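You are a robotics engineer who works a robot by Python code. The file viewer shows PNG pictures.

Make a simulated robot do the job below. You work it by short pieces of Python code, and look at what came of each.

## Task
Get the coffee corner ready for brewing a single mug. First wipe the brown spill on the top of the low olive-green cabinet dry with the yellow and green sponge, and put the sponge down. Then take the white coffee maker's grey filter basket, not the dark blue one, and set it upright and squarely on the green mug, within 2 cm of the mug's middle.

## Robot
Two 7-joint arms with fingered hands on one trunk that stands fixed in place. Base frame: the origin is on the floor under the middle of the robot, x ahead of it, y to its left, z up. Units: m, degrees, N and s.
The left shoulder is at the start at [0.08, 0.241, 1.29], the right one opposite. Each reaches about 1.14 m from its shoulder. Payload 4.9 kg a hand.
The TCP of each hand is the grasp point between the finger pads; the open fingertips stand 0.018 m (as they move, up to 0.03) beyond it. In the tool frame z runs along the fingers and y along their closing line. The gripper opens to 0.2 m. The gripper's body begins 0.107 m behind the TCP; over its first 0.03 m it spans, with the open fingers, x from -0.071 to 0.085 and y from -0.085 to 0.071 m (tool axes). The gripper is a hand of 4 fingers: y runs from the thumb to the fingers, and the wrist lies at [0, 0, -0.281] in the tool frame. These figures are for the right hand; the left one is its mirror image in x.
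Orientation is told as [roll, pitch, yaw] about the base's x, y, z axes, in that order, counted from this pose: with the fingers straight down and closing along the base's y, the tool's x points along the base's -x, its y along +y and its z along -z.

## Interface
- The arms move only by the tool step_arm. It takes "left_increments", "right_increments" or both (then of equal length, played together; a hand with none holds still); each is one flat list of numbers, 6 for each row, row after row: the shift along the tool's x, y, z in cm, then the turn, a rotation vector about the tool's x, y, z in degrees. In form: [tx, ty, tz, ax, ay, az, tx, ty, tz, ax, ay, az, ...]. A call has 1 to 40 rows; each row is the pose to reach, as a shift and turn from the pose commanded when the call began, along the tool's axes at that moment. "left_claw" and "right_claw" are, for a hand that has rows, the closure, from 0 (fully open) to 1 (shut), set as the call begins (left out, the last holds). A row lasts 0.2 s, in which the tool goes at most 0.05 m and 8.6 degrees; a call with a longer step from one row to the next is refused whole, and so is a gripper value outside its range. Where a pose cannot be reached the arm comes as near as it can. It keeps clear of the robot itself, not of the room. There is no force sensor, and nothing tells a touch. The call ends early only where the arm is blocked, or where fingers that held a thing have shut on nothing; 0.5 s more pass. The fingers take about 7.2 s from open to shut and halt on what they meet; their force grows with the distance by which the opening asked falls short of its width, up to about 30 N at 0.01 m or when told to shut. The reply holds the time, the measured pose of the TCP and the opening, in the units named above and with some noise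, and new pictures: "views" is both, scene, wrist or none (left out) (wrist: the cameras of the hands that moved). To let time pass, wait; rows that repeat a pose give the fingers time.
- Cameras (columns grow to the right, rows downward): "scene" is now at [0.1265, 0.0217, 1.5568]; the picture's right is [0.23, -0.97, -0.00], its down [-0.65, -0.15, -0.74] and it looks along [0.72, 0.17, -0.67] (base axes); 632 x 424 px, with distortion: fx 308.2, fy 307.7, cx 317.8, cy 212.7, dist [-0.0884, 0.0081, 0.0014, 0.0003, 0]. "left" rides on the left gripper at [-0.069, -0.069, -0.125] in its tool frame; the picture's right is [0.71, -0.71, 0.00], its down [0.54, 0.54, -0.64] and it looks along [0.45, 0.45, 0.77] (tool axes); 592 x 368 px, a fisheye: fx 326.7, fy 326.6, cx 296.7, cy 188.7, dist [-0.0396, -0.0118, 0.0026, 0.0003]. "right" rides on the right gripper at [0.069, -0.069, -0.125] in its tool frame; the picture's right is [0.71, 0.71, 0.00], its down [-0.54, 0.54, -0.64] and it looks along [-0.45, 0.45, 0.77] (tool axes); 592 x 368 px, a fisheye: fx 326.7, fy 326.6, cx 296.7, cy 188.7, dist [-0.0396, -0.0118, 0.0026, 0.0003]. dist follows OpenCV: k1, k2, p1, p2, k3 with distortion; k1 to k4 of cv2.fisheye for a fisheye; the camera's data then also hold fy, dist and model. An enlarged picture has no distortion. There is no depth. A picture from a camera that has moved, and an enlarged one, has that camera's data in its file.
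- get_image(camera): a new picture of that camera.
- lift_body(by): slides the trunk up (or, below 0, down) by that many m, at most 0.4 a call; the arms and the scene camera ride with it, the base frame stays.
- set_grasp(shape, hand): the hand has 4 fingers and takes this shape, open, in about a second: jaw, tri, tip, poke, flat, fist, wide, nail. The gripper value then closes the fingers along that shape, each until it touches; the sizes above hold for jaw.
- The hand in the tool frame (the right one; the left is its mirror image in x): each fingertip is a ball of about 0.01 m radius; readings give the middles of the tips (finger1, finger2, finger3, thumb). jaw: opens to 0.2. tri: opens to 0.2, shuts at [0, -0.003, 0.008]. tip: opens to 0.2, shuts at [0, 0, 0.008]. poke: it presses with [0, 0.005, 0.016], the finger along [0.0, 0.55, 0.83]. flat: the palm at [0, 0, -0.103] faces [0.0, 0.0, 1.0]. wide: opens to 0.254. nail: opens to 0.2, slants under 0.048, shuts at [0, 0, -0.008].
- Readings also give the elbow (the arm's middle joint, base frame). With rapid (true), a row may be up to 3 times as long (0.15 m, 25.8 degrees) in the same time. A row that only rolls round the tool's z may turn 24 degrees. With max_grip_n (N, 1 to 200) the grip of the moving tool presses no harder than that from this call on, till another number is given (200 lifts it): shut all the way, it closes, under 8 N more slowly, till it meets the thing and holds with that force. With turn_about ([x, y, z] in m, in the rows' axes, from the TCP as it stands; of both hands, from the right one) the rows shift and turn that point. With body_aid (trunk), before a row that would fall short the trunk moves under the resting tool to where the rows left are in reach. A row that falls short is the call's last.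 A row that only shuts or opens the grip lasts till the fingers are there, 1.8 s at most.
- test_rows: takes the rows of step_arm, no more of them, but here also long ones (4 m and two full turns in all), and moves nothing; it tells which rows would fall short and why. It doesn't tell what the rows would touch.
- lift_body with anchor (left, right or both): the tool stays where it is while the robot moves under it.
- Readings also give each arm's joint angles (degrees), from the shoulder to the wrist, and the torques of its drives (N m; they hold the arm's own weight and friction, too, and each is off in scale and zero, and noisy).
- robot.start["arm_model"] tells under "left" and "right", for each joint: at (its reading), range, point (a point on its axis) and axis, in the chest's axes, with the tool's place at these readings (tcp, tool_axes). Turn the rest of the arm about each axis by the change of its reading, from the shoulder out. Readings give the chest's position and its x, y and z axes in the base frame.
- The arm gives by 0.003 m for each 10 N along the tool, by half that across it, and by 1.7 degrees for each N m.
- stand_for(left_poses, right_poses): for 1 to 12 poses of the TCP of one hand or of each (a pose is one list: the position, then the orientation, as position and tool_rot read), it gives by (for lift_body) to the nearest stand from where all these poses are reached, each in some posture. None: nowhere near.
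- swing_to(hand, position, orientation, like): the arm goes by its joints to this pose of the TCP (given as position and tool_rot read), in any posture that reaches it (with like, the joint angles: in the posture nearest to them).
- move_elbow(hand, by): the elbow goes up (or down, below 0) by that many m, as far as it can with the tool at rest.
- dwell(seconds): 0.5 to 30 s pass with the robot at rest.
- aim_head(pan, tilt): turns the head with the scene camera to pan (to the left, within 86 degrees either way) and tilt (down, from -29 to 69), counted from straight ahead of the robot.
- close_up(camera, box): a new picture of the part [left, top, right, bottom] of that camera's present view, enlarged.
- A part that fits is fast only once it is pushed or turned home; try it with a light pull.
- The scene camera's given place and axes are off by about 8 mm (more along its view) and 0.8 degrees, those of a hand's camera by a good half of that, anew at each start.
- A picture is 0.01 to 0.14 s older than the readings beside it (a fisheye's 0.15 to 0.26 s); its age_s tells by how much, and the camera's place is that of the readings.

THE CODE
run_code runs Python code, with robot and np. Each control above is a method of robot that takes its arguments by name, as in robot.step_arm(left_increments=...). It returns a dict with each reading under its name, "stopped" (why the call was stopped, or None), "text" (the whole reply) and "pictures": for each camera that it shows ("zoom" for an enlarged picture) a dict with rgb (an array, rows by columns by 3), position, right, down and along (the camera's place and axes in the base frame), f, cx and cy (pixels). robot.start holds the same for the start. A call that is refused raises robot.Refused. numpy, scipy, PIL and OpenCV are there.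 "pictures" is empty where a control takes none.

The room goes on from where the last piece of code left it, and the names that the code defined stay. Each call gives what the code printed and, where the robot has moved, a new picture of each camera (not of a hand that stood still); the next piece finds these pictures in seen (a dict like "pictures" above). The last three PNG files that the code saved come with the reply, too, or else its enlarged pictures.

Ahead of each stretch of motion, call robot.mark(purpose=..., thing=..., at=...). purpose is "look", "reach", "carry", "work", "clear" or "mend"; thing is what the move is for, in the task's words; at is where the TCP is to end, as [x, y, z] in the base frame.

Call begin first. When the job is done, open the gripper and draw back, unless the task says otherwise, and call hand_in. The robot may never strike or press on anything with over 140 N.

Request:
begin()

```text
The code runs in /workdir/runs/start0.
time_s: 0.0
left_position: [0.4097, 0.6278, 1.3777]
left_tool_rot: [0.0, 0.1, 0.1]
left_grip_width: 0.1996
left_shape: jaw
left_fingertips: [[-0.1104, -0.0001, 0.0084], [-0.0001, 0.1099, 0.0081], [0.1099, 0.0004, 0.0082], [-0.0002, -0.1095, 0.0075]]
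left_joint angles: [-0.8, 110.8, 59.1, 98.4, -117.5, -115.1, -19.5]
left_joint torques: [0.88, 25.15, -14.57, -7.1, -0.01, -0.09, -0.21]
left_elbow: [0.49, 0.2684, 1.4698]
right_position: [0.6484, -0.1973, 1.334]
right_tool_rot: [0.0, 0.0, 0.0]
right_grip_width: 0.1999
right_shape: jaw
right_fingertips: [[0.1086, 0.0004, 0.0088], [-0.0001, 0.109, 0.008], [-0.1094, -0.0002, 0.0082], [0.0006, -0.1105, 0.0076]]
right_joint angles: [41.5, 105.6, -62.6, 93.2, 108.7, -115.2, -30.2]
right_joint torques: [0.9, 41.68, 13.3, -4.13, -0.16, -0.26, -0.44]
right_elbow: [0.4223, -0.4954, 1.4286]
trunk travel left (down, up): [-0.307, 0.533]
chest position: [0.0056, 0.001, 1.2901]
chest axes: [[1.0, 0.0, -0.0047], [0.0, 1.0, -0.0002], [0.0047, 0.0002, 1.0]]
head pan, tilt: [13.4, 41.8]
at 0 s; pictures: scene, right, left
```

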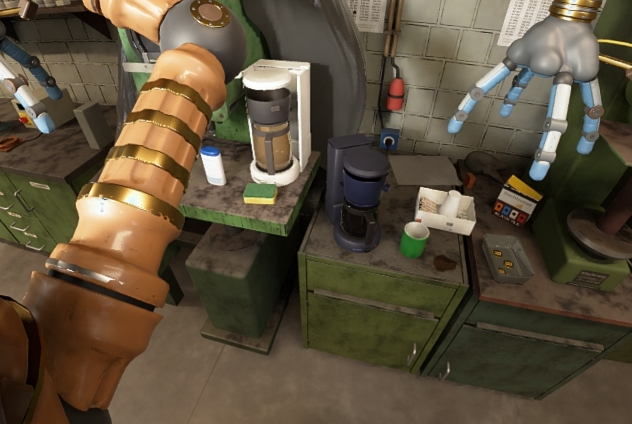

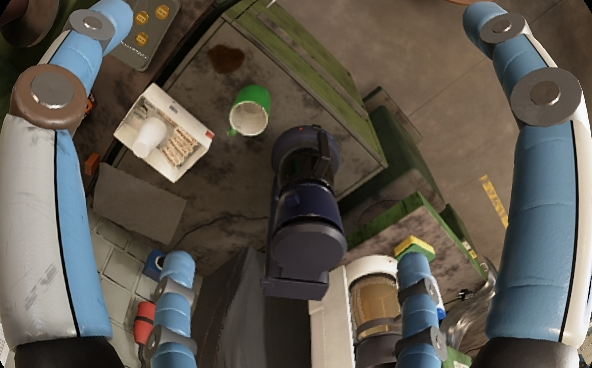

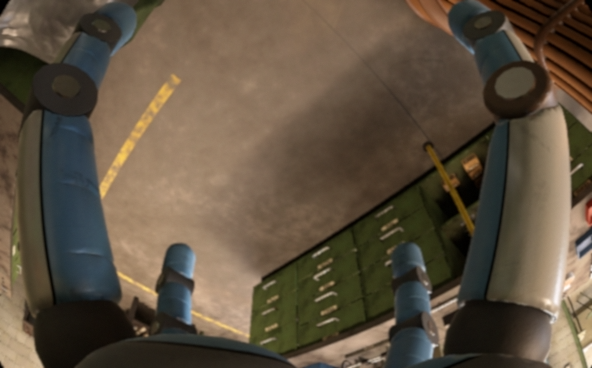

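```python
import json, cv2
from PIL import Image
S=robot.start
print(S.keys())
for k,p in S['pictures'].items():
    print(k,{a:(b if a!='rgb' else b.shape) for a,b in p.items()})
print(json.dumps(S['arm_model'],default=str))
def save(p,n):
    Image.fromarray(p['rgb'] if isinstance(p,dict) else p).save(n)
z1=robot.close_up(camera='scene',box=[190,45,350,220])['pictures']['zoom']; save(z1,'a.png')
z2=robot.close_up(camera='scene',box=[310,120,500,300])['pictures']['zoom']; save(z2,'b.png')
z3=robot.close_up(camera='right',box=[290,210,470,368])['pictures']['zoom']; save(z3,'c.png')
print({a:(b if a!='rgb' else b.shape) for a,b in z1.items()})
```

```text
dict_keys(['stopped', 'text', 'time_s', 'left_position', 'left_tool_rot', 'left_grip_width', 'left_shape', 'left_fingertips', 'left_joint angles', 'left_joint torques', 'left_elbow', 'right_position', 'right_tool_rot', 'right_grip_width', 'right_shape', 'right_fingertips', 'right_joint angles', 'right_joint torques', 'right_elbow', 'trunk travel left (down, up)', 'chest position', 'chest axes', 'head pan, tilt', 'pictures', 'arm_model'])
scene {'position': array([0.1265, 0.0217, 1.5568]), 'right': array([ 2.323e-01, -9.726e-01, -9.000e-04]), 'down': array([-0.6518, -0.155 , -0.7424]), 'along': array([ 0.7219,  0.173 , -0.67  ]), 'f': 308.2, 'cx': 317.8, 'cy': 212.7, 'fy': 307.7, 'dist': array([-0.0884,  0.0081,  0.0014,  0.0003,  0.    ]), 'model': 'radial', 'age_s': 0.088, 'rgb': (424, 632, 3)}
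right {'position': array([ 0.5813, -0.2658,  1.4583]), 'right': array([-0.7066,  0.7076,  0.0009]), 'down': array([0.5422, 0.5408, 0.643 ]), 'along': array([ 0.4546,  0.4549, -0.7658]), 'f': 326.7, 'cx': 296.7, 'cy': 188.7, 'fy': 326.6, 'dist': array([-0.0396, -0.0118,  0.0026,  0.0003]), 'model': 'fisheye', 'age_s': 0.185, 'rgb': (368, 592, 3)}
left {'position': array([0.4784, 0.5594, 1.5017]), 'right': array([-0.7076, -0.7066,  0.0011]), 'down': array([-0.5408,  0.5425,  0.6429]), 'along': array([-0.4548,  0.4543, -0.766 ]), 'f': 326.7, 'cx': 296.7, 'cy': 188.7, 'fy': 326.6, 'dist': array([-0.0396, -0.0118,  0.0026,  0.0003]), 'model': 'fisheye', 'age_s': 0.195, 'rgb': (368, 592, 3)}
{"left": {"at": [-0.82, 110.78, 59.12, 98.38, -117.45, -115.08, -19.55], "range": [[-107.0, 107.0], [-66.0, 124.0], [-147.0, 147.0], [2.0, 147.0], [-164.0, 164.0], [-115.0, 115.0], [-172.0, 172.0]], "point": [[0.0734, 0.2406, 0.1109], [0.0739, 0.2406, 0.0006], [0.1991, 0.2388, 0.0487], [0.4841, 0.2703, 0.181], [0.4808, 0.3876, 0.2543], [0.3948, 0.6272, 0.3727], [0.3954, 0.6272, 0.3027]], "axis": [[-0.0047, -0.0002, 1.0], [-0.0142, -0.9999, -0.0003], [-0.9332, 0.0134, -0.3592], [-0.3155, -0.5091, 0.8008], [0.3063, -0.8534, -0.4218], [0.9424, 0.3343, 0.0081], [-0.0084, -0.0006, 1.0]], "slides": [false, false, false, false, false, false, false], "tcp": [0.3972, 0.6273, 0.092], "tool_axes": [[-1.0, 0.0003, -0.0084], [0.0003, 1.0, 0.0006], [0.0084, 0.0006, -1.0]]}, "right": {"at": [41.45, 105.62, -62.62, 93.19, 108.7, -115.18, -30.21], "range": [[-107.0, 107.0], [-66.0, 124.0], [-147.0, 147.0], [2.0, 147.0], [-164.0, 164.0], [-115.0, 115.0], [-172.0, 172.0]], "point": [[0.0734, -0.2413, 0.1108], [0.0739, -0.2412, 0.0004], [0.1706, -0.3268, 0.037], [0.4165, -0.4954, 0.1408], [0.5072, -0.4168, 0.2098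], [0.6341, -0.1974, 0.3304], [0.6347, -0.1974, 0.2604]], "axis": [[0.0047, 0.0002, -1.0], [-0.662, -0.7495, -0.0033], [0.7205, -0.6376, 0.2725], [-0.4877, -0.1866, 0.8528], [0.4521, 0.7817, 0.4296], [0.8637, -0.5039, 0.0078], [0.009, 0.0, -1.0]], "slides": [false, false, false, false, false, false, false], "tcp": [0.6366, -0.1974, 0.0497], "tool_axes": [[-1.0, 0.0008, -0.009], [0.0008, 1.0, 0.0], [0.009, 0.0, -1.0]]}}
{'position': array([0.1265, 0.0217, 1.5568]), 'right': array([ 2.323e-01, -9.726e-01, -9.000e-04]), 'down': array([-0.6518, -0.155 , -0.7424]), 'along': array([ 0.7219,  0.173 , -0.67  ]), 'f': 707.5, 'cx': 431.6, 'cy': 404.4, 'age_s': 0.088, 'rgb': (421, 632, 3)}
at 0 s; pictures: a.png, b.png, c.png
```

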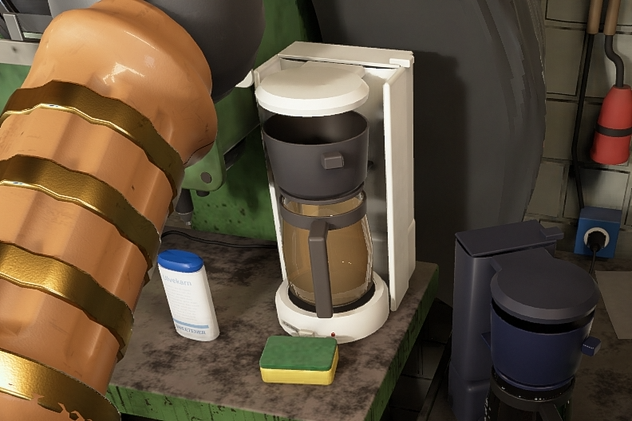

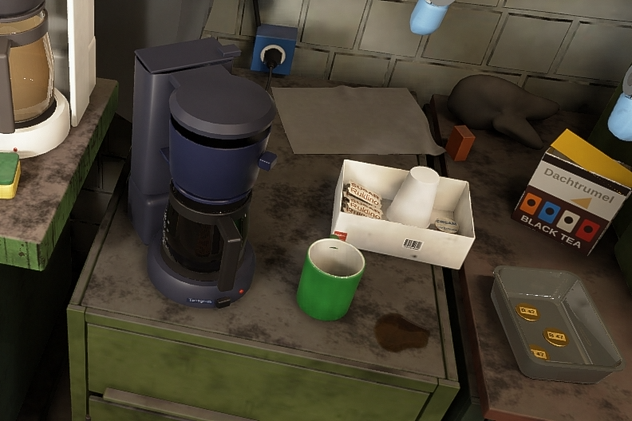

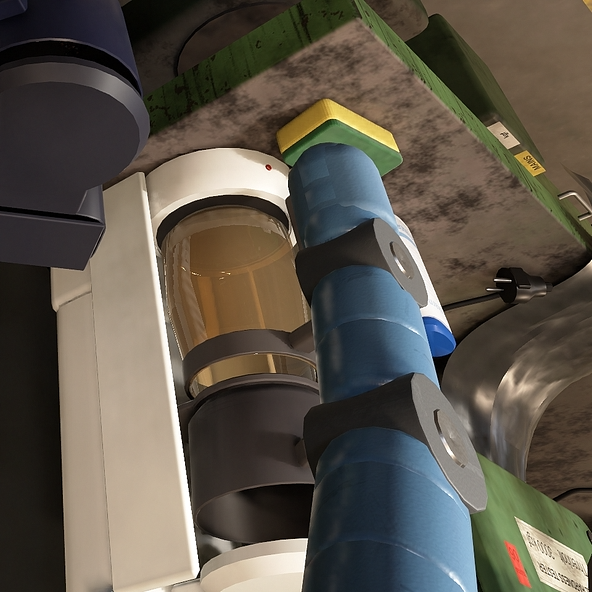

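```python
def zoom(cam,box,n=None):
    z=robot.close_up(camera=cam,box=box)['pictures']['zoom']
    if n: save(z,n)
    return z
def ray(p,u,v):
    K=np.array([[p['f'],0,p['cx']],[0,p.get('fy',p['f']),p['cy']],[0,0,1.]])
    pt=np.array([[[u,v]]],float)
    if p.get('model')=='fisheye': x,y=cv2.fisheye.undistortPoints(pt,K,np.array(p['dist'],float))[0,0]
    elif p.get('dist') is not None: x,y=cv2.undistortPoints(pt,K,np.array(p['dist'],float))[0,0]
    else: x,y=(u-p['cx'])/p['f'],(v-p['cy'])/p['f']
    d=x*np.array(p['right'])+y*np.array(p['down'])+np.array(p['along'])
    return np.array(p['position']),d/np.linalg.norm(d)
def onz(p,u,v,z):
    o,d=ray(p,u,v); return o+d*(z-o[2])/d[2]
def tri(*obs):
    A=np.zeros((3,3));b=np.zeros(3);rs=[ray(*o) for o in obs]
    for o,d in rs:
        M=np.eye(3)-np.outer(d,d);A+=M;b+=M@o
    X=np.linalg.solve(A,b)
    return X.round(4),[round(float(np.linalg.norm(np.cross(X-o,d))),4) for o,d in rs]
def proj(p,X):
    X=np.atleast_2d(np.array(X,float))-np.array(p['position'])
    c=np.stack([X@np.array(p['right']),X@np.array(p['down']),X@np.array(p['along'])],1)
    K=np.array([[p['f'],0,p['cx']],[0,p.get('fy',p['f']),p['cy']],[0,0,1.]])
    if p.get('model')=='fisheye': return cv2.fisheye.projectPoints(c[None],np.zeros(3),np.zeros(3),K,np.array(p['dist'],float))[0][0]
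    D=np.array(p['dist'],float) if p.get('dist') is not None else np.zeros(5)
    return cv2.projectPoints(c,np.zeros(3),np.zeros(3),K,D)[0][:,0]
za=zoom('scene',[220,55,325,135],'a.png')
zb=zoom('scene',[215,150,320,220],'b.png')
zc=zoom('scene',[380,210,485,280],'c.png')
```

```text
at 0 s; pictures: a.png, b.png, c.png
```

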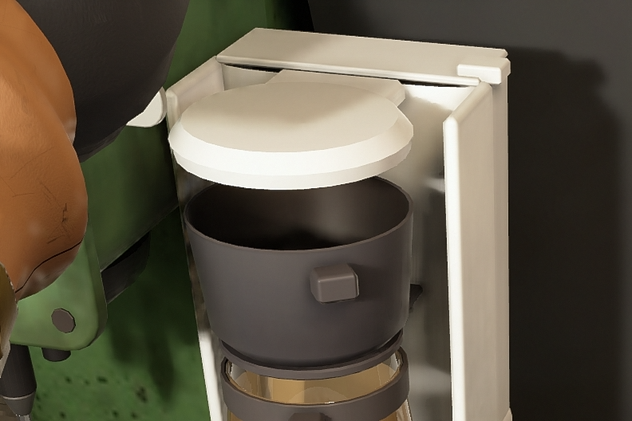

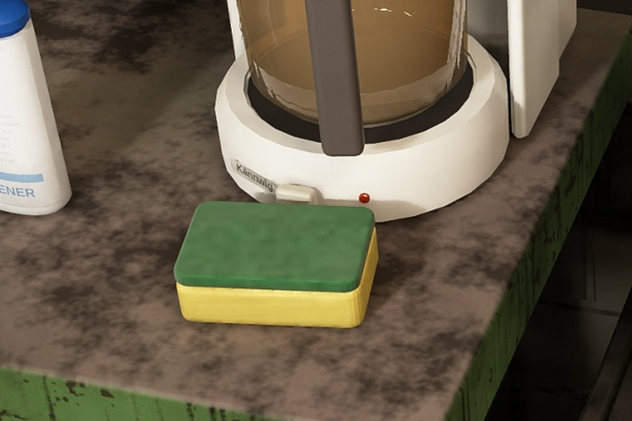

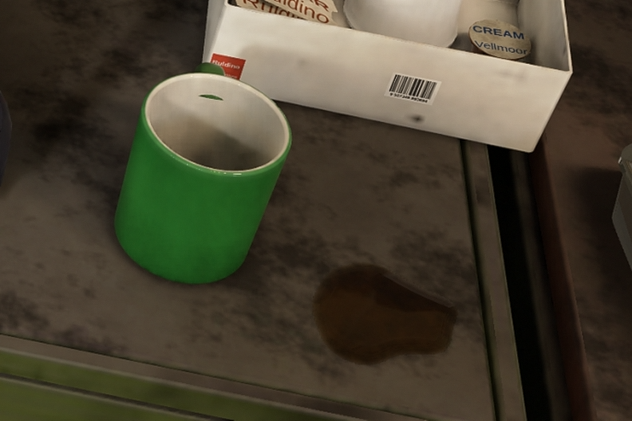

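```python
ra=zoom('right',[190,35,300,145],'a.png')
rb=zoom('right',[370,185,480,295],'b.png')
rc=zoom('right',[130,0,430,230],'c.png')
```

```text
at 0 s; pictures: a.png, b.png, c.png
```

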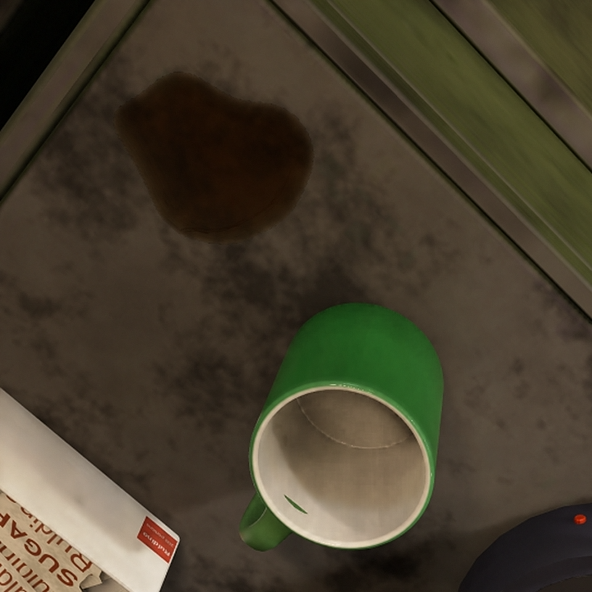

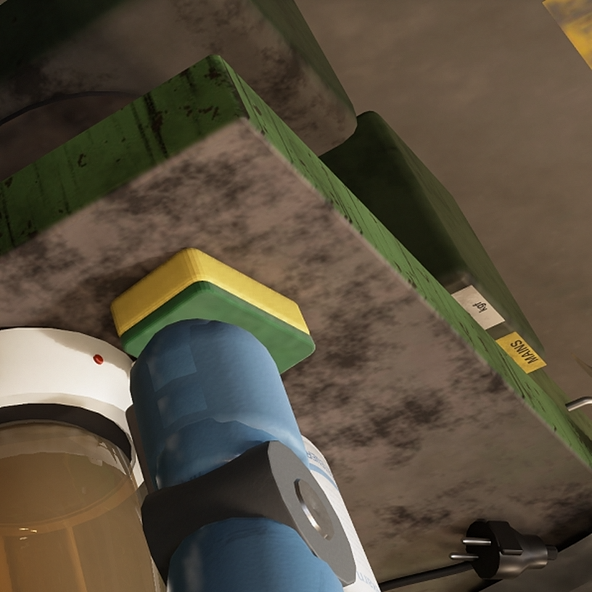

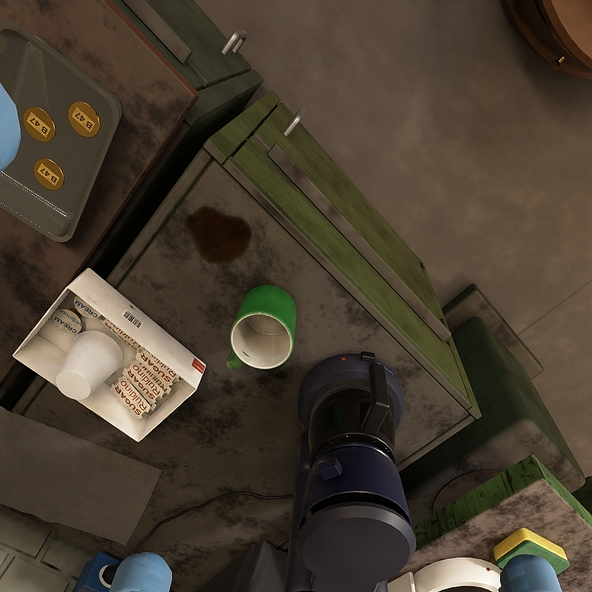

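```python
print('mug rim',tri((zc,216,123),(ra,343,466)))
print('mug mark',tri((zc,211,97),(ra,296,504)))
print('spill tip',tri((zc,456,312),(ra,121,112)))
print('red label',tri((zc,228,66),(ra,158,539)))
print('box corner',tri((zc,571,70),(rc,88,268)))
print('blue led',tri((z2,241,291),(ra,580,519)))
print('white led',tri((zb,364,198),(rb,98,358)))
print('sponge top near-right',tri((zb,356,287),(rb,200,283)))
print('sponge bot near-right',tri((zb,357,327),(rb,191,248)))
print('sponge top near-left',tri((zb,176,277),(rb,314,345)))
print('cab corner L',tri((z2,68,306),(rc,481,416)))
print('cab corner R',tri((z2,459,383),(rc,205,146)))
sc0=S['pictures']['scene']; r0=S['pictures']['right']
print('table corner',tri((sc0,285.5,223),(rb,243,117)))
```

```text
mug rim (array([ 0.8627, -0.121 ,  0.87  ]), [0.0052, 0.0052])
mug mark (array([ 0.8992, -0.121 ,  0.8558]), [0.006, 0.006])
spill tip (array([ 0.8501, -0.2748,  0.7648]), [0.0043, 0.0043])
red label (array([ 0.998 , -0.1439,  0.7944]), [0.0065, 0.0065])
box corner (array([ 0.9381, -0.3182,  0.8742]), [0.0036, 0.0036])
blue led (array([ 8.336e-01, -3.000e-04,  8.023e-01]), [0.0054, 0.0054])
white led (array([0.8587, 0.3377, 0.9851]), [0.0069, 0.0069])
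sponge top near-right (array([0.7797, 0.3137, 0.9912]), [0.0067, 0.0067])
sponge bot near-right (array([0.7781, 0.3152, 0.9665]), [0.0069, 0.0069])
sponge top near-left (array([0.762 , 0.4006, 0.995 ]), [0.0065, 0.0065])
cab corner L (array([0.7527, 0.2386, 0.7946]), [0.0041, 0.0041])
cab corner R (array([ 0.7647, -0.3046,  0.7666]), [0.0028, 0.0028])
table corner (array([0.71  , 0.2561, 0.9618]), [0.0041, 0.0041])
at 0 s; pictures: none, as the robot has not moved
```

```python
zd=zoom('scene',[225,95,330,165],'a.png')
rd=zoom('right',[300,258,410,368],'b.png')
ze=zoom('scene',[430,0,632,200],'c.png')
```

```text
at 0 s; pictures: a.png, b.png, c.png
```

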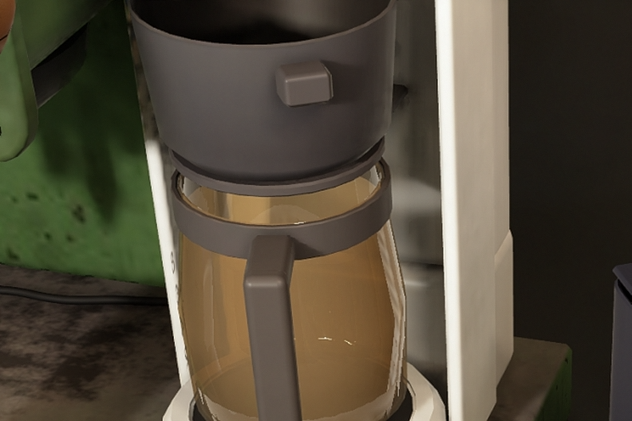

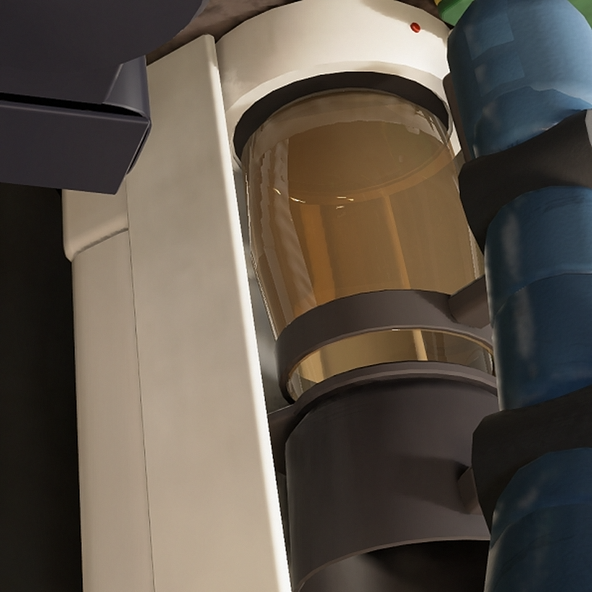

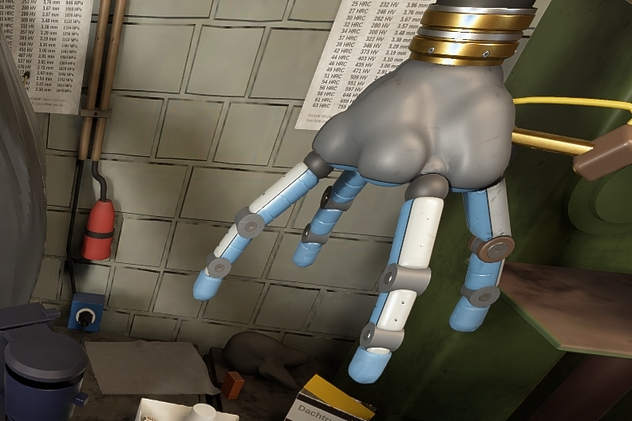

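```python
from scipy.spatial.transform import Rotation as Rot
R0=np.diag([-1.,1,-1])
def Rof(rpy): return Rot.from_euler('xyz',rpy,degrees=True).as_matrix()@R0
def rpyof(R): return Rot.from_matrix(R@R0.T).as_euler('xyz',degrees=True)
def tips(s,h): return np.array(s[h+'_position'])+np.array(s[h+'_fingertips'])@Rof(s[h+'_tool_rot']).T
print(tips(S,'right')); print(proj(ze,tips(S,'right')))
print(proj(r0,tips(S,'right')))
print(proj(sc0,tips(S,'left')))
print(proj(S['pictures']['left'],tips(S,'left')))
print('cheek bottom front',tri((zb,520,138),(rd,211,36)))
print('tank step',tri((zd,511,232),(rd,70,259)))
def circfit(obs,x0):
    from scipy.optimize import least_squares
    def res(q):
        r=[]
        for p,pts in obs:
            for u,v in pts:
                X=onz(p,u,v,q[2]); r.append(np.hypot(X[0]-q[0],X[1]-q[1])-q[3])
        return r
    s=least_squares(res,x0); return s.x.round(4),np.std(s.fun).round(4)
rim=[(184,212),(200,235),(240,247),(290,251),(340,246),(385,233),(412,208),(400,188),(380,177),(205,189)]
print('rim',circfit([(za,rim),(rd,[(297,585),(330,560),(380,543),(430,537),(480,538)])],[.93,.35,1.25,.06]))
for z in (1.22,1.24,1.26,1.28): print(z,[onz(za,u,v,z).round(3) for u,v in [(184,212),(290,251),(412,208)]])
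print('sponge top',[onz(zb,u,v,0.992).round(3) for u,v in [(172,284),(358,292),(377,207),(199,201)]])
print('base',[onz(zb,u,v,0.962).round(3) for u,v in [(222,160),(245,195),(385,222),(450,203),(495,170),(508,140)]])
print('sweetener',[onz(zb,u,v,0.962).round(3) for u,v in [(0,210),(45,215),(70,200)]])
print('table edge',[onz(zb,u,v,0.962).round(3) for u,v in [(0,366),(300,418),(445,418),(630,30)]])
sp=[(121,112),(150,90),(180,72),(225,97),(280,108),(312,150),(295,205),(250,235),(205,242),(165,220),(140,170)]
print('spill',np.array([onz(ra,u,v,0.772).round(3) for u,v in sp]))
```

```text
[[ 0.5398 -0.1969  1.3252]
 [ 0.6485 -0.0883  1.326 ]
 [ 0.7578 -0.1975  1.3258]
 [ 0.6478 -0.3078  1.3264]]
[[361.9660177  361.07814956]
 [200.86744521 283.30766297]
 [300.10967403 248.88494592]
 [464.86369276 309.29606523]]
[[472.12019368  29.38209072]
 [409.14019408 256.95209589]
 [186.30992378 257.12709552]
 [121.38905776  25.66495243]]
[[ 46.41704344  98.24711611]
 [-46.5008445  123.23720707]
 [-78.21857585 164.75818107]
 [ 36.08624353 129.98410242]]
[[120.39130511  29.17945919]
 [185.51571941 259.0410651 ]
 [408.29085516 258.91668714]
 [472.45551004  29.72062022]]
cheek bottom front (array([0.9593, 0.2812, 0.9669]), [0.0086, 0.0086])
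tank step (array([1.0745, 0.2772, 1.0608]), [0.0115, 0.0115])
rim (array([0.8927, 0.343 , 1.2553, 0.0633]), np.float64(0.0117))
1.22 [array([0.946, 0.437, 1.22 ]), array([0.906, 0.356, 1.22 ]), array([0.983, 0.309, 1.22 ])]
1.24 [array([0.898, 0.412, 1.24 ]), array([0.86 , 0.336, 1.24 ]), array([0.932, 0.292, 1.24 ])]
1.26 [array([0.849, 0.387, 1.26 ]), array([0.814, 0.316, 1.26 ]), array([0.881, 0.274, 1.26 ])]
1.28 [array([0.8  , 0.363, 1.28 ]), array([0.768, 0.296, 1.28 ]), array([0.83 , 0.257, 1.28 ])]
sponge top [array([0.751, 0.396, 0.992]), array([0.766, 0.305, 0.992]), array([0.834, 0.319, 0.992]), array([0.818, 0.41 , 0.992])]
base [array([0.893, 0.434, 0.962]), array([0.865, 0.409, 0.962]), array([0.86 , 0.326, 0.962]), array([0.884, 0.297, 0.962]), array([0.919, 0.282, 0.962]), array([0.949, 0.283, 0.962])]
sweetener [array([0.822, 0.533, 0.962]), array([0.823, 0.507, 0.962]), array([0.839, 0.5  , 0.962])]
table edge [array([0.706, 0.472, 0.962]), array([0.705, 0.316, 0.962]), array([0.721, 0.249, 0.962]), array([1.08 , 0.243, 0.962])]
spill [[ 0.85  -0.271  0.772]
 [ 0.833 -0.268  0.772]
 [ 0.818 -0.263  0.772]
 [ 0.813 -0.243  0.772]
 [ 0.799 -0.223  0.772]
 [ 0.803 -0.202  0.772]
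 [ 0.827 -0.192  0.772]
 [ 0.853 -0.198  0.772]
 [ 0.871 -0.211  0.772]
 [ 0.875 -0.23   0.772]
 [ 0.865 -0.251  0.772]]
at 0 s; pictures: none, as the robot has not moved
```

```python
from scipy.optimize import least_squares
CAL={'scene':np.zeros(6),'right':np.zeros(6),'left':np.zeros(6)}
def fix(p,cam,c=None):
    c=CAL[cam] if c is None else c
    M=np.stack([p['right'],p['down'],p['along']],1)
    M2=M@Rot.from_rotvec(c[3:]).as_matrix()
    q=dict(p); q['position']=np.array(p['position'])+M@c[:3]
    q['right'],q['down'],q['along']=M2.T
    return q
s_,r_='scene','right'
PTS={
'mugrim':[(zc,s_,216,123),(ra,r_,343,466)],
'mugmark':[(zc,s_,211,97),(ra,r_,296,504)],
'spilltip':[(zc,s_,456,312),(ra,r_,121,112)],
'redlabel':[(zc,s_,228,66),(ra,r_,158,539)],
'blueled':[(z2,s_,241,291),(ra,r_,580,519)],
'whiteled':[(zb,s_,364,198),(rb,r_,98,358)],
'sp_tnr':[(zb,s_,356,287),(rb,r_,200,283)],
'cheek':[(zb,s_,520,138),(rd,r_,211,36)],
'tank':[(zd,s_,511,232),(rd,r_,70,259)],
'cabR':[(z2,s_,459,383),(rc,r_,205,146)],
}
T=tips(S,'right')
KNOWN=[(ze,s_,367,366,T[0]),(ze,s_,205,288,T[1]),(ze,s_,304,256,T[2]),(ze,s_,467,316,T[3])]
def bundle(verbose=True):
    names=list(PTS)
    X0=[tri(*[(fix(p,c),u,v) for p,c,u,v in PTS[n]])[0] for n in names]
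    def res(q,det=False):
        cal={'scene':q[:6],'right':q[6:12]}
        r=list(q[:3]/np.array([.005,.005,.008]))+list(q[3:6]/np.radians(.6))+list(q[6:9]/.003)+list(q[9:12]/np.radians(.35))
        for i,n in enumerate(names):
            X=q[12+3*i:15+3*i]; ee=[]
            for p,c,u,v in PTS[n]:
                e=(proj(fix(p,c,cal[c]),X)[0]-[u,v])/p['f']/0.002; r+=list(e); ee.append(round(float(np.linalg.norm(e)),1))
            if det: print(n,X.round(4),ee)
        for p,c,u,v,X in KNOWN:
            e=(proj(fix(p,c,cal[c]),X)[0]-[u,v])/p['f']/0.006; r+=list(e)
        return np.array(r)
    s=least_squares(res,np.r_[CAL['scene'],CAL['right'],np.ravel(X0)],loss='soft_l1',x_scale=0.01)
    CAL['scene'],CAL['right']=s.x[:6],s.x[6:12]
    res(s.x,verbose)
    for k in('scene','right'): print(k,(CAL[k][:3]*1000).round(1),np.degrees(CAL[k][3:]).round(2))
    return {n:s.x[12+3*i:15+3*i] for i,n in enumerate(names)}
W=bundle()
F=lambda p:fix(p,'scene'); G=lambda p:fix(p,'right')
print('handle root',tri((F(zd),293,250),(G(rd),452,308)))
print('tab root',tri((F(zd),331,84),(G(rd),462,490)))
zt=W['cheek'][2]
for z in(1.10,1.12,1.14): print('handle top outer',onz(F(zd),265,282,z).round(3),onz(F(zd),272,238,z).round(3))
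for z in(1.02,1.04,1.06): print('handle bottom',onz(F(zb),343,155,z).round(3))
```

```text
mugrim [ 0.8577 -0.1173  0.8822] [0.1, 0.1]
mugmark [ 0.8931 -0.117   0.8692] [0.2, 0.1]
spilltip [ 0.8426 -0.267   0.7842] [0.0, 0.0]
redlabel [ 0.9876 -0.1392  0.812 ] [0.1, 0.0]
blueled [0.8309 0.0021 0.8126] [0.4, 0.3]
whiteled [0.8601 0.3414 0.987 ] [0.3, 0.3]
sp_tnr [0.7815 0.3174 0.9928] [0.0, 0.0]
cheek [0.9598 0.2846 0.9703] [0.3, 0.2]
tank [1.0764 0.2819 1.0643] [1.9, 0.8]
cabR [ 0.7602 -0.2967  0.7839] [0.5, 0.3]
scene [-4.1  1.2 -1.7] [ 0.66 -0.05 -0.07]
right [ 0.9 -0.2  7.1] [0.15 0.19 0.02]
handle root (array([0.8817, 0.3416, 1.1401]), [0.0012, 0.0012])
tab root (array([0.8856, 0.3155, 1.2261]), [0.002, 0.002])
handle top outer [0.915 0.373 1.1  ] [0.962 0.387 1.1  ]
handle top outer [0.88  0.358 1.12 ] [0.926 0.371 1.12 ]
handle top outer [0.845 0.342 1.14 ] [0.889 0.355 1.14 ]
handle bottom [0.852 0.347 1.02 ]
handle bottom [0.825 0.335 1.04 ]
handle bottom [0.797 0.323 1.06 ]
at 0 s; pictures: none, as the robot has not moved
```

```python
def onplane(p,u,v,P,n):
    o,d=ray(p,u,v); n=np.array(n,float); return o+d*((np.array(P)-o)@n)/(d@n)
P0=np.array(S['right_position'])
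for uv in[(318,163),(249,223),(218,267),(205,288)]: print('f2',(onplane(F(ze),*uv,P0-[0.008,0,0],[1,0,0])-P0).round(3))
print('sponge top',[onz(F(zb),u,v,0.997).round(3) for u,v in [(171,276),(358,284),(377,207),(199,201)]])
print('sponge bot',[onz(F(zb),u,v,0.968).round(3) for u,v in [(181,321),(360,328)]])
bp=np.array([onz(F(zb),u,v,0.968) for u,v in [(222,160),(245,195),(385,222),(450,203),(495,170),(508,140)]]);print(bp.round(3))
s=least_squares(lambda q:np.hypot(bp[:,0]-q[0],bp[:,1]-q[1])-q[2],[.93,.36,.08]);print('base',s.x)
print('switch',onz(F(zb),297,190,0.99).round(3))
print('sweetener',[onz(F(zb),u,v,0.968).round(3) for u,v in [(0,210),(45,215),(70,200)]])
print('table edge',[onz(F(zb),u,v,0.968).round(3) for u,v in [(0,366),(300,418),(445,418),(630,30)]])
for z in (1.225,1.235,1.245):
    bp=np.array([onz(F(za),u,v,z) for u,v in rim]); s=least_squares(lambda q:np.hypot(bp[:,0]-q[0],bp[:,1]-q[1])-q[2],[.93,.36,.08]);print('rim',z,s.x.round(4))
print('spill',np.array([onz(G(ra),u,v,0.784).round(3) for u,v in sp]))
print('mug',[onz(G(ra),u,v,0.882).round(3) for u,v in [(250,462),(436,470),(343,383),(345,549)]])
print('box',[onz(F(zc),u,v,0.784).round(3) for u,v in [(532,152),(280,100)]])
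print('cab edge',[onz(G(rc),u,v,0.784).round(3) for u,v in [(205,146),(481,416),(100,278)]])
big=zoom('scene',[100,0,632,355],'a.png')
```

```text
f2 [-0.008  0.058  0.107]
f2 [-0.008  0.092  0.058]
f2 [-0.008  0.105  0.018]
f2 [-0.008  0.111 -0.003]
sponge top [array([0.763, 0.407, 0.997]), array([0.779, 0.315, 0.997]), array([0.842, 0.327, 0.997]), array([0.826, 0.419, 0.997])]
sponge bot [array([0.764, 0.407, 0.968]), array([0.779, 0.317, 0.968])]
[[0.902 0.443 0.968]
 [0.873 0.417 0.968]
 [0.867 0.334 0.968]
 [0.892 0.305 0.968]
 [0.928 0.29  0.968]
 [0.958 0.291 0.968]]
base [0.94032715 0.37083161 0.08167011]
switch [0.856 0.377 0.99 ]
sweetener [array([0.829, 0.542, 0.968]), array([0.83 , 0.516, 0.968]), array([0.846, 0.509, 0.968])]
table edge [array([0.711, 0.479, 0.968]), array([0.709, 0.322, 0.968]), array([0.726, 0.255, 0.968]), array([1.093, 0.251, 0.968])]
rim 1.225 [0.9836 0.3856 0.0678]
rim 1.235 [0.9577 0.3747 0.0658]
rim 1.245 [0.9318 0.3639 0.0638]
spill [[ 0.843 -0.267  0.784]
 [ 0.827 -0.263  0.784]
 [ 0.812 -0.258  0.784]
 [ 0.806 -0.239  0.784]
 [ 0.793 -0.22   0.784]
 [ 0.797 -0.199  0.784]
 [ 0.821 -0.19   0.784]
 [ 0.846 -0.196  0.784]
 [ 0.863 -0.208  0.784]
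 [ 0.867 -0.227  0.784]
 [ 0.857 -0.247  0.784]]
mug [array([ 0.885, -0.147,  0.882]), array([ 0.831, -0.088,  0.882]), array([ 0.829, -0.141,  0.882]), array([ 0.889, -0.09 ,  0.882])]
box [array([ 0.984, -0.325,  0.784]), array([ 0.995, -0.177,  0.784])]
cab edge [array([ 0.76 , -0.297,  0.784]), array([0.756, 0.25 , 0.784]), array([ 0.987, -0.306,  0.784])]
at 0 s; pictures: a.png
```

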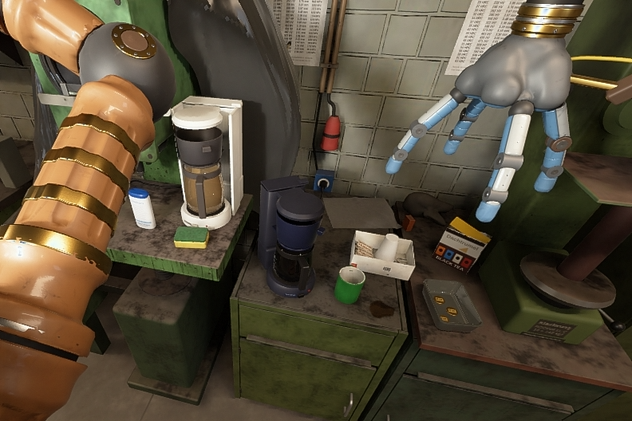

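```python
from scipy.spatial.transform import Slerp
def hand_R(az,pitch,cam):
    # z along azimuth az, pitched down by pitch; cam = where the camera sits seen from behind: 0 top, 90 left, 180 bottom, -90 right
    a,p,c=np.radians([az,pitch,cam])
    z=np.array([np.cos(a)*np.cos(p),np.sin(a)*np.cos(p),-np.sin(p)])
    l=np.array([-np.sin(a),np.cos(a),0]); up=np.cross(z,l)
    cd=np.cos(c)*up+np.sin(c)*l      # = (x-y)/sqrt2
    e=np.cross(z,cd)                 # = (y+x)/sqrt2
    return np.stack([(cd+e)/2**.5,(e-cd)/2**.5,z],1)
CMD={'p':np.array(S['right_position']),'R':Rof(S['right_tool_rot'])}
def rows_of(poses):
    out=[]
    for p,R in poses:
        out+=list(CMD['R'].T@(np.array(p)-CMD['p'])*100)+list(Rot.from_matrix(CMD['R'].T@R).as_rotvec(degrees=True))
    return [float(round(v,3)) for v in out]
def line(p1,R1=None,n=None,frm=None,v=0.03,w=6,ease=True):
    p0,Ra=frm if frm else (CMD['p'],CMD['R']); R1=Ra if R1 is None else R1; p1=np.array(p1,float)
    ang=np.degrees(Rot.from_matrix(Ra.T@R1).magnitude())
    if n is None: n=max(2,int(np.ceil(max(np.linalg.norm(p1-p0)/v,ang/w))))
    sl=Slerp([0,1],Rot.from_matrix([Ra,R1])); t=np.arange(1,n+1)/n
    if ease: t=np.clip(0.5*t+0.5*(3*t**2-2*t**3),0,1)
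    return [(p0+(p1-p0)*k,sl(k).as_matrix()) for k in t]
LOG=[]
def show(r):
    print({k:r[k] for k in r if k.startswith('right') or k in('stopped','time_s','chest position')})
def go(poses,claw=None,**kw):
    a=dict(right_increments=rows_of(poses),**kw)
    if claw is not None: a['right_claw']=claw
    r=robot.step_arm(**a); CMD['p'],CMD['R']=np.array(poses[-1][0]),poses[-1][1]; LOG.append(r); show(r)
    print('err mm',((np.array(r['right_position'])-CMD['p'])*1000).round(1),'deg',Rot.from_matrix(Rof(r['right_tool_rot'])@CMD['R'].T).as_rotvec(degrees=True).round(2))
    return r
def test(poses): print(robot.test_rows(right_increments=rows_of(poses))['text'])
AM=S['arm_model']['right']
def fk(q,st=S):
    R=np.eye(3);t=np.zeros(3);pts=[];axs=[]
    for i in range(7):
        a=np.array(AM['axis'][i]);a=a/np.linalg.norm(a);p=np.array(AM['point'][i])
        pts.append(R@p+t);axs.append(R@a)
        Ri=Rot.from_rotvec(a*np.radians(q[i]-AM['at'][i])).as_matrix()
        t=t+R@(p-Ri@p);R=R@Ri
    C=np.array(st['chest axes']).T;c=np.array(st['chest position'])
    return C@(R@AM['tcp']+t)+c,C@R@np.array(AM['tool_axes']).T,np.array(pts)@C.T+c,np.array(axs)@C.T
def jac(q,st=S):
    p,R,pts,axs=fk(q,st); return np.vstack([np.cross(axs,p-pts).T,axs.T])
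def track(q,poses,st=S):
    q=np.array(q,float);out=[]
    for P,Rg in poses:
        for _ in range(30):
            p,R,pts,axs=fk(q,st);e=np.r_[P-p,Rot.from_matrix(Rg@R.T).as_rotvec()]
            J=jac(q,st);q=q+np.degrees(J.T@np.linalg.solve(J@J.T+1e-4*np.eye(6),e))*0.7
        out.append((q.copy(),pts[3]))
    return out
print(fk(S['right_joint angles'])[0])
pre=np.array([0.69,0.347,1.09])
for cam in(90,0,-90):
    ps=line(pre,hand_R(10,20,cam)); print(cam,len(ps)); test(ps)
    for q,e in track(S['right_joint angles'],ps)[::-1][::6][::-1]: print('  ',q.round(0),e.round(2))
```

```text
[ 0.64237852 -0.19691051  1.33682845]
90 23
every row is in reach
right fingertips at the last pose, as now bent (base frame): [[0.71, 0.429, 1.159], [0.737, 0.277, 1.159], [0.685, 0.268, 1.014], [0.658, 0.42, 1.014]]
   [  40.  100.  -63.  100.  105. -100.   -6.] [ 0.44 -0.49  1.39]
   [ 34.  93. -72. 117.  77. -75.  47.] [ 0.47 -0.46  1.32]
   [ 11.  81. -84. 116.  26. -84. 105.] [ 0.52 -0.28  1.22]
   [-12.  73. -86.  93.   3. -95. 132.] [ 0.49 -0.11  1.16]
0 26
right hand would fall short: row 15, 16, 17, 18, 19, 20, 21, 22, 23, 24, 25, 26 (row 15: the arm would meet the other arm; short by 0.019 m and 5.0 degrees; another posture of the arm reaches the last pose; with body_aid the robot looks for a place from which the rows are in reach)
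right fingertips at the last pose, as now bent (base frame): [[0.737, 0.277, 1.159], [0.685, 0.268, 1.014], [0.658, 0.42, 1.014], [0.71, 0.43, 1.16]]
   [  38.  106.  -65.   94.  105. -115.  -34.] [ 0.44 -0.47  1.43]
   [  23.  109.  -76.  100.   91. -113.  -47.] [ 0.48 -0.37  1.44]
   [   3.  110.  -95.  102.   70. -107.  -67.] [ 0.5  -0.22  1.44]
   [ -13.  109. -113.   98.   50.  -95.  -88.] [ 0.49 -0.11  1.42]
   [ -21.  107. -123.   93.   37.  -82. -103.] [ 0.47 -0.05  1.4 ]
-90 20
every row is in reach
right fingertips at the last pose, as now bent (base frame): [[0.685, 0.268, 1.014], [0.658, 0.42, 1.014], [0.71, 0.429, 1.159], [0.737, 0.276, 1.16]]
   [  39.  105.  -64.   96.  105. -112.  -30.] [ 0.43 -0.48  1.43]
   [  24.  106.  -76.  109.   82. -100.  -24.] [ 0.49 -0.38  1.42]
   [  1. 105. -98. 107.  51. -93. -20.] [ 0.51 -0.2   1.4 ]
   [ -17.   99. -114.   93.   29.  -87.  -21.] [ 0.49 -0.08  1.35]
at 0 s; pictures: scene
```

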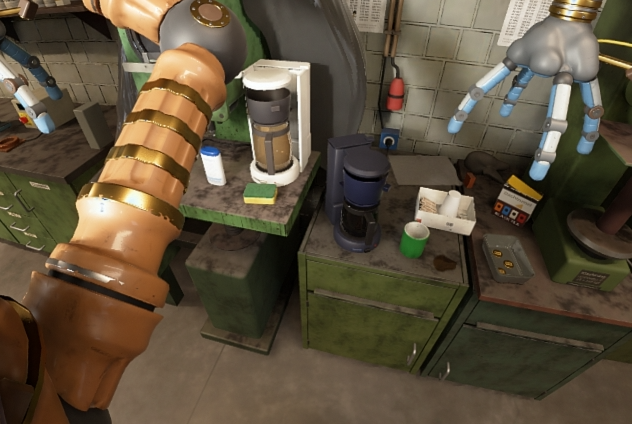

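```python
print('red corner',tri((F(z2),487,417),(G(rc),198,96)))
print('tray corner',tri((F(z2),497,268),(G(rc),66,241)))
print('token',tri((F(z2),556,338),(G(rc),39,124)))
print('blue tab',tri((F(z2),268,160),(G(rc),329,467)))
print('blue lid',tri((F(z2),222,100),(G(rc),357,550)))
print('blue handle',tri((F(z2),235,240),(G(rc),383,404)))
Rs=hand_R(10,20,90)
q=track(S['right_joint angles'],line(pre,Rs))[-1][0]
cur=(pre,Rs)
for nm,p,R in [('grasp',[.807,.368,1.04],Rs),('out',[.69,.3,1.08],Rs),('mid',[.66,-.05,1.0],hand_R(15,20,90)),('spill',[.84,-.23,.855],hand_R(20,20,90)),('mid',[.66,-.05,1.0],hand_R(15,20,90)),('grasp',[.807,.368,1.04],Rs),('out',[.7,.3,1.1],Rs),('tab',[.87,.325,1.225],hand_R(33,0,135)),('mid',[.66,0.05,1.2],hand_R(20,0,135)),('mug',[.78,-.12,.95],hand_R(0,0,135))]:
    ps=line(p,R,frm=cur);cur=ps[-1];q,e=track(q,ps)[-1];print(nm,q.round(0),e.round(2))
```

```text
red corner (array([ 0.7307, -0.3328,  0.7631]), [0.0007, 0.0007])
tray corner (array([ 0.9431, -0.3542,  0.8354]), [0.001, 0.001])
token (array([ 0.8766, -0.4421,  0.7796]), [0.0004, 0.0004])
blue tab (array([ 0.8528, -0.0024,  1.0339]), [0.0005, 0.0005])
blue lid (array([0.8769, 0.0655, 1.098 ]), [0.0002, 0.0002])
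blue handle (array([0.7862, 0.0228, 0.9515]), [0.0001, 0.0001])
grasp [-15.  73. -86.  71.   3. -77. 132.] [ 0.48 -0.09  1.16]
out [ -6.  72. -88. 100.   2. -96. 132.] [ 0.5  -0.15  1.15]
mid [  49.   72. -114.  136.  -10.  -77.  133.] [ 0.39 -0.53  1.14]
spill [  60.   70. -117.   99.  -24.  -27.  144.] [ 0.32 -0.58  1.12]
mid [  48.   72. -114.  136.  -10.  -77.  134.] [ 0.39 -0.53  1.14]
grasp [-15.  73. -87.  71.   3. -77. 133.] [ 0.48 -0.09  1.16]
out [ -6.  74. -87. 100.   4. -96. 131.] [ 0.5  -0.15  1.17]
tab [   3.   93. -103.   84.   -6.  -49.  106.] [ 0.53 -0.22  1.31]
mid [  31.   94. -107.  139.  -11.  -89.  105.] [ 0.48 -0.44  1.31]
mug [  36.   77. -128.  111.  -30.  -88.  119.] [ 0.45 -0.47  1.17]
at 0 s; pictures: none, as the robot has not moved
```

```python
robot.mark(purpose='reach',thing='yellow and green sponge',at=[0.807,0.368,1.04])
r=go(line(pre,Rs),claw=0.14)
```

```text
{'stopped': None, 'time_s': 5.2, 'right_position': [0.6913, 0.3462, 1.0885], 'right_tool_rot': [62.5, 41.3, -99.1], 'right_grip_width': 0.1697, 'right_shape': 'jaw', 'right_fingertips': [[0.094, -0.0006, 0.0083], [0.0, 0.0947, 0.0081], [-0.0952, 0.0, 0.0076], [-0.0001, -0.0967, 0.0078]], 'right_joint angles': [-12.1, 74.7, -87.2, 93.7, 4.6, -95.9, 133.1], 'right_joint torques': [1.49, 47.01, 16.12, 3.04, -2.19, 0.13, -0.35], 'right_elbow': [0.4931, -0.1088, 1.1709], "right joints allow a turn about the tool's z of": [80.0, -350.0], 'chest position': [0.007, 0.0029, 1.2883]}
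err mm [ 1.3 -0.8 -1.5] deg [-0.31  0.25 -0.04]
at 5 s; pictures: scene, right
```

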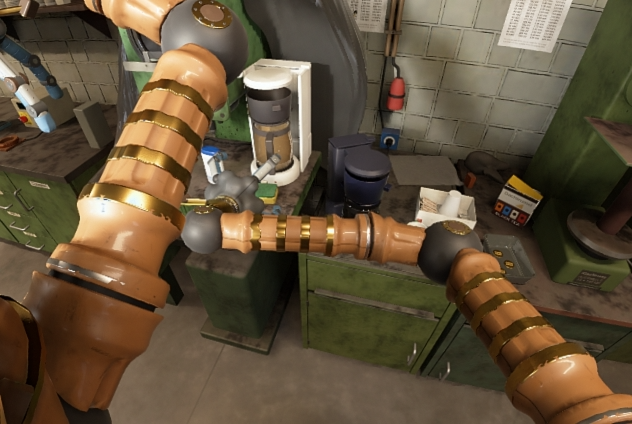

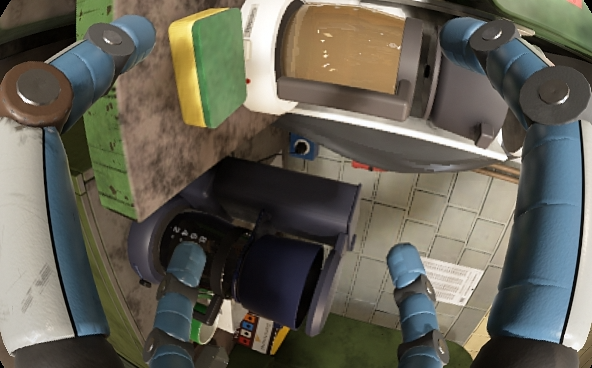

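```python
r1=seen['right']
r1a=zoom('right',[140,0,300,150],'a.png')
r1b=zoom('right',[385,10,545,170],'b.png')
r1c=zoom('right',[100,0,420,260],'c.png')
```

```text
at 5 s; pictures: a.png, b.png, c.png
```

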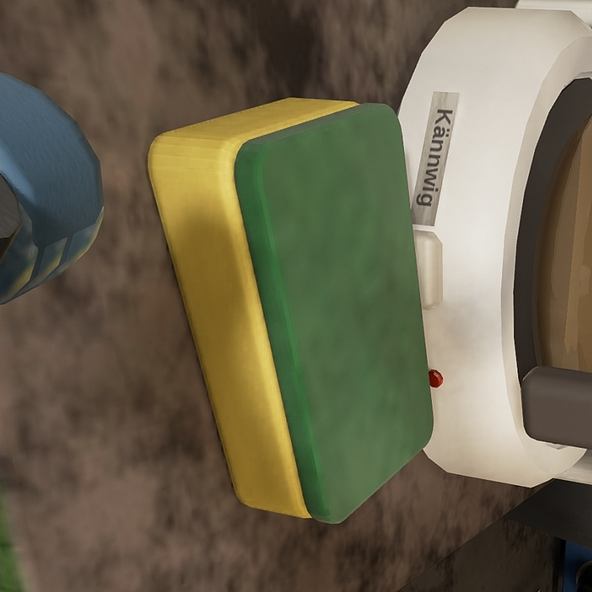

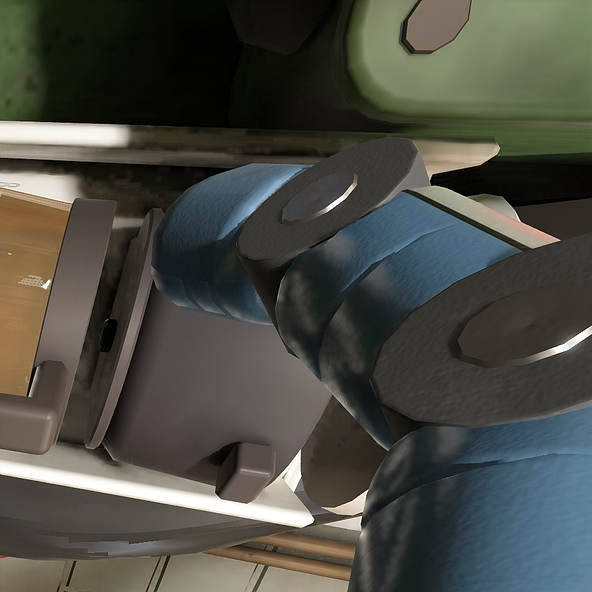

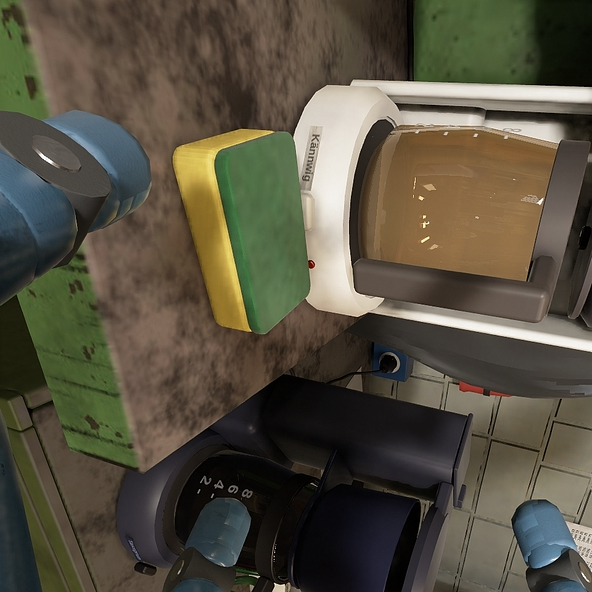

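```python
PTS['whiteled'].append((r1a,r_,436,378))
PTS['socket']=[(z2,s_,272,57),(r1c,r_,388,363)]
PTS['tablecorner']=[(sc0,s_,285.5,223),(rb,r_,243,117),(r1c,r_,141,470)]
PTS['label']=[(zb,s_,254,176),(r1a,r_,436,158)]
PTS['tabface']=[(za,s_,337,288),(r1b,r_,250,484)]
PTS['cheektop']=[(za,s_,450,122),(r1b,r_,311,521)]
PTS['hbot']=[(zb,s_,343,155),(r1a,r_,524,412)]
PTS['sp_tnr']=[(zb,s_,356,284),(rb,r_,201,288),(r1a,r_,333,521)]
PTS['sp_tfr']=[(zb,s_,373,209),(r1a,r_,432,438)]
PTS['sp_tfl']=[(zb,s_,201,203),(r1a,r_,393,108)]
PTS['sp_tnl']=[(zb,s_,176,275),(rb,r_,314,349),(r1a,r_,249,148)]
W=bundle()
for zz in (0.994,0.998):
  print(zz,[onz(G(r1a),u,v,zz).round(4) for u,v in [(247,143),(331,529),(434,441),(398,101)]])
print([onz(G(r1a),u,v,0.968).round(4) for u,v in [(143,138),(240,507)]])
```

```text
mugrim [ 0.8565 -0.1163  0.8786] [0.2, 0.1]
mugmark [ 0.8921 -0.116   0.8651] [0.1, 0.0]
spilltip [ 0.8395 -0.2658  0.7845] [0.2, 0.1]
redlabel [ 0.987  -0.1381  0.8069] [0.5, 0.3]
blueled [0.8309 0.0034 0.8058] [0.2, 0.1]
whiteled [0.8638 0.3485 0.9763] [0.6, 0.8, 0.3]
sp_tnr [0.7849 0.3243 0.9849] [1.2, 0.2, 0.3]
cheek [0.9651 0.2922 0.9575] [0.1, 0.1]
tank [1.0851 0.2915 1.051 ] [1.1, 0.6]
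cabR [ 0.7574 -0.2952  0.7854] [0.4, 0.2]
socket [1.4732 0.0128 0.8462] [0.1, 0.0]
tablecorner [0.7129 0.2645 0.952 ] [1.2, 0.3, 0.1]
label [0.8645 0.4131 0.9774] [0.4, 0.1]
tabface [0.8756 0.3313 1.2199] [0.8, 0.2]
cheektop [0.9656 0.291  1.282 ] [0.3, 0.1]
hbot [0.8399 0.348  1.019 ] [0.4, 0.1]
sp_tfr [0.8408 0.3351 0.9869] [0.1, 0.0]
sp_tfl [0.8223 0.4241 0.9872] [0.3, 0.1]
sp_tnl [0.7668 0.4137 0.9834] [0.4, 1.6, 0.3]
scene [-2.8  3.3 -6.4] [ 0.43 -0.33 -0.63]
right [ 3.  -1.1 13.1] [0.35 0.07 0.11]
0.994 [array([0.752 , 0.4148, 0.994 ]), array([0.7706, 0.3282, 0.994 ]), array([0.8286, 0.338 , 0.994 ]), array([0.8128, 0.4254, 0.994 ])]
0.998 [array([0.7466, 0.4149, 0.998 ]), array([0.7647, 0.3309, 0.998 ]), array([0.821 , 0.3403, 0.998 ]), array([0.8057, 0.4252, 0.998 ])]
[array([0.7525, 0.4143, 0.968 ]), array([0.7679, 0.3305, 0.968 ])]
at 5 s; pictures: none, as the robot has not moved
```

```python
def overlay(p,cam,balls=(),lines=(),n='a.png',k=2):
    q=fix(p,cam); im=cv2.resize(p['rgb'],None,fx=k,fy=k,interpolation=cv2.INTER_CUBIC).copy()
    px=lambda X:((proj(q,X)+.5)*k-.5).round().astype(np.int32)
    for X,rad in balls:
        d=np.array(X)-q['position'];d/=np.linalg.norm(d);a=np.cross(d,[0.1,0.2,1]);a/=np.linalg.norm(a);b=np.cross(d,a);t=np.linspace(0,2*np.pi,30)[:,None]
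        cv2.polylines(im,[px(X+rad*(np.cos(t)*a+np.sin(t)*b))],True,(255,0,0),1)
    for L in lines: cv2.polylines(im,[px(np.array(L))],False,(255,0,255),1)
    save(im,n)
u=np.array([np.cos(np.radians(11.5)),np.sin(np.radians(11.5)),0]);v=np.array([-u[1],u[0],0]);Z=np.array([0,0,1.])
C=np.array([.8037,.3743,.986])
rect=lambda C,u,v,a,b:[C+u*a*i+v*b*j for i,j in[(1,1),(1,0),(1,-1),(0,-1),(-1,-1),(-1,0),(-1,1),(0,1),(1,1)]]
overlay(r1,'right',[(t,.01) for t in tips(r,'right')],[rect(C,u,v,.032,.048),rect(C-.03*Z,u,v,.032,.048)],'a.png')
overlay(r1a,'right',[(t,.01) for t in tips(r,'right')[3:]],[rect(C,u,v,.032,.048),rect(C-.03*Z,u,v,.032,.048)],'b.png',1)
s1=zoom('scene',[170,130,320,230])
overlay(s1,'scene',[(t,.01) for t in tips(r,'right')],[rect(C,u,v,.032,.048)],'c.png',1)
```

```text
at 5 s; pictures: a.png, b.png, c.png
```

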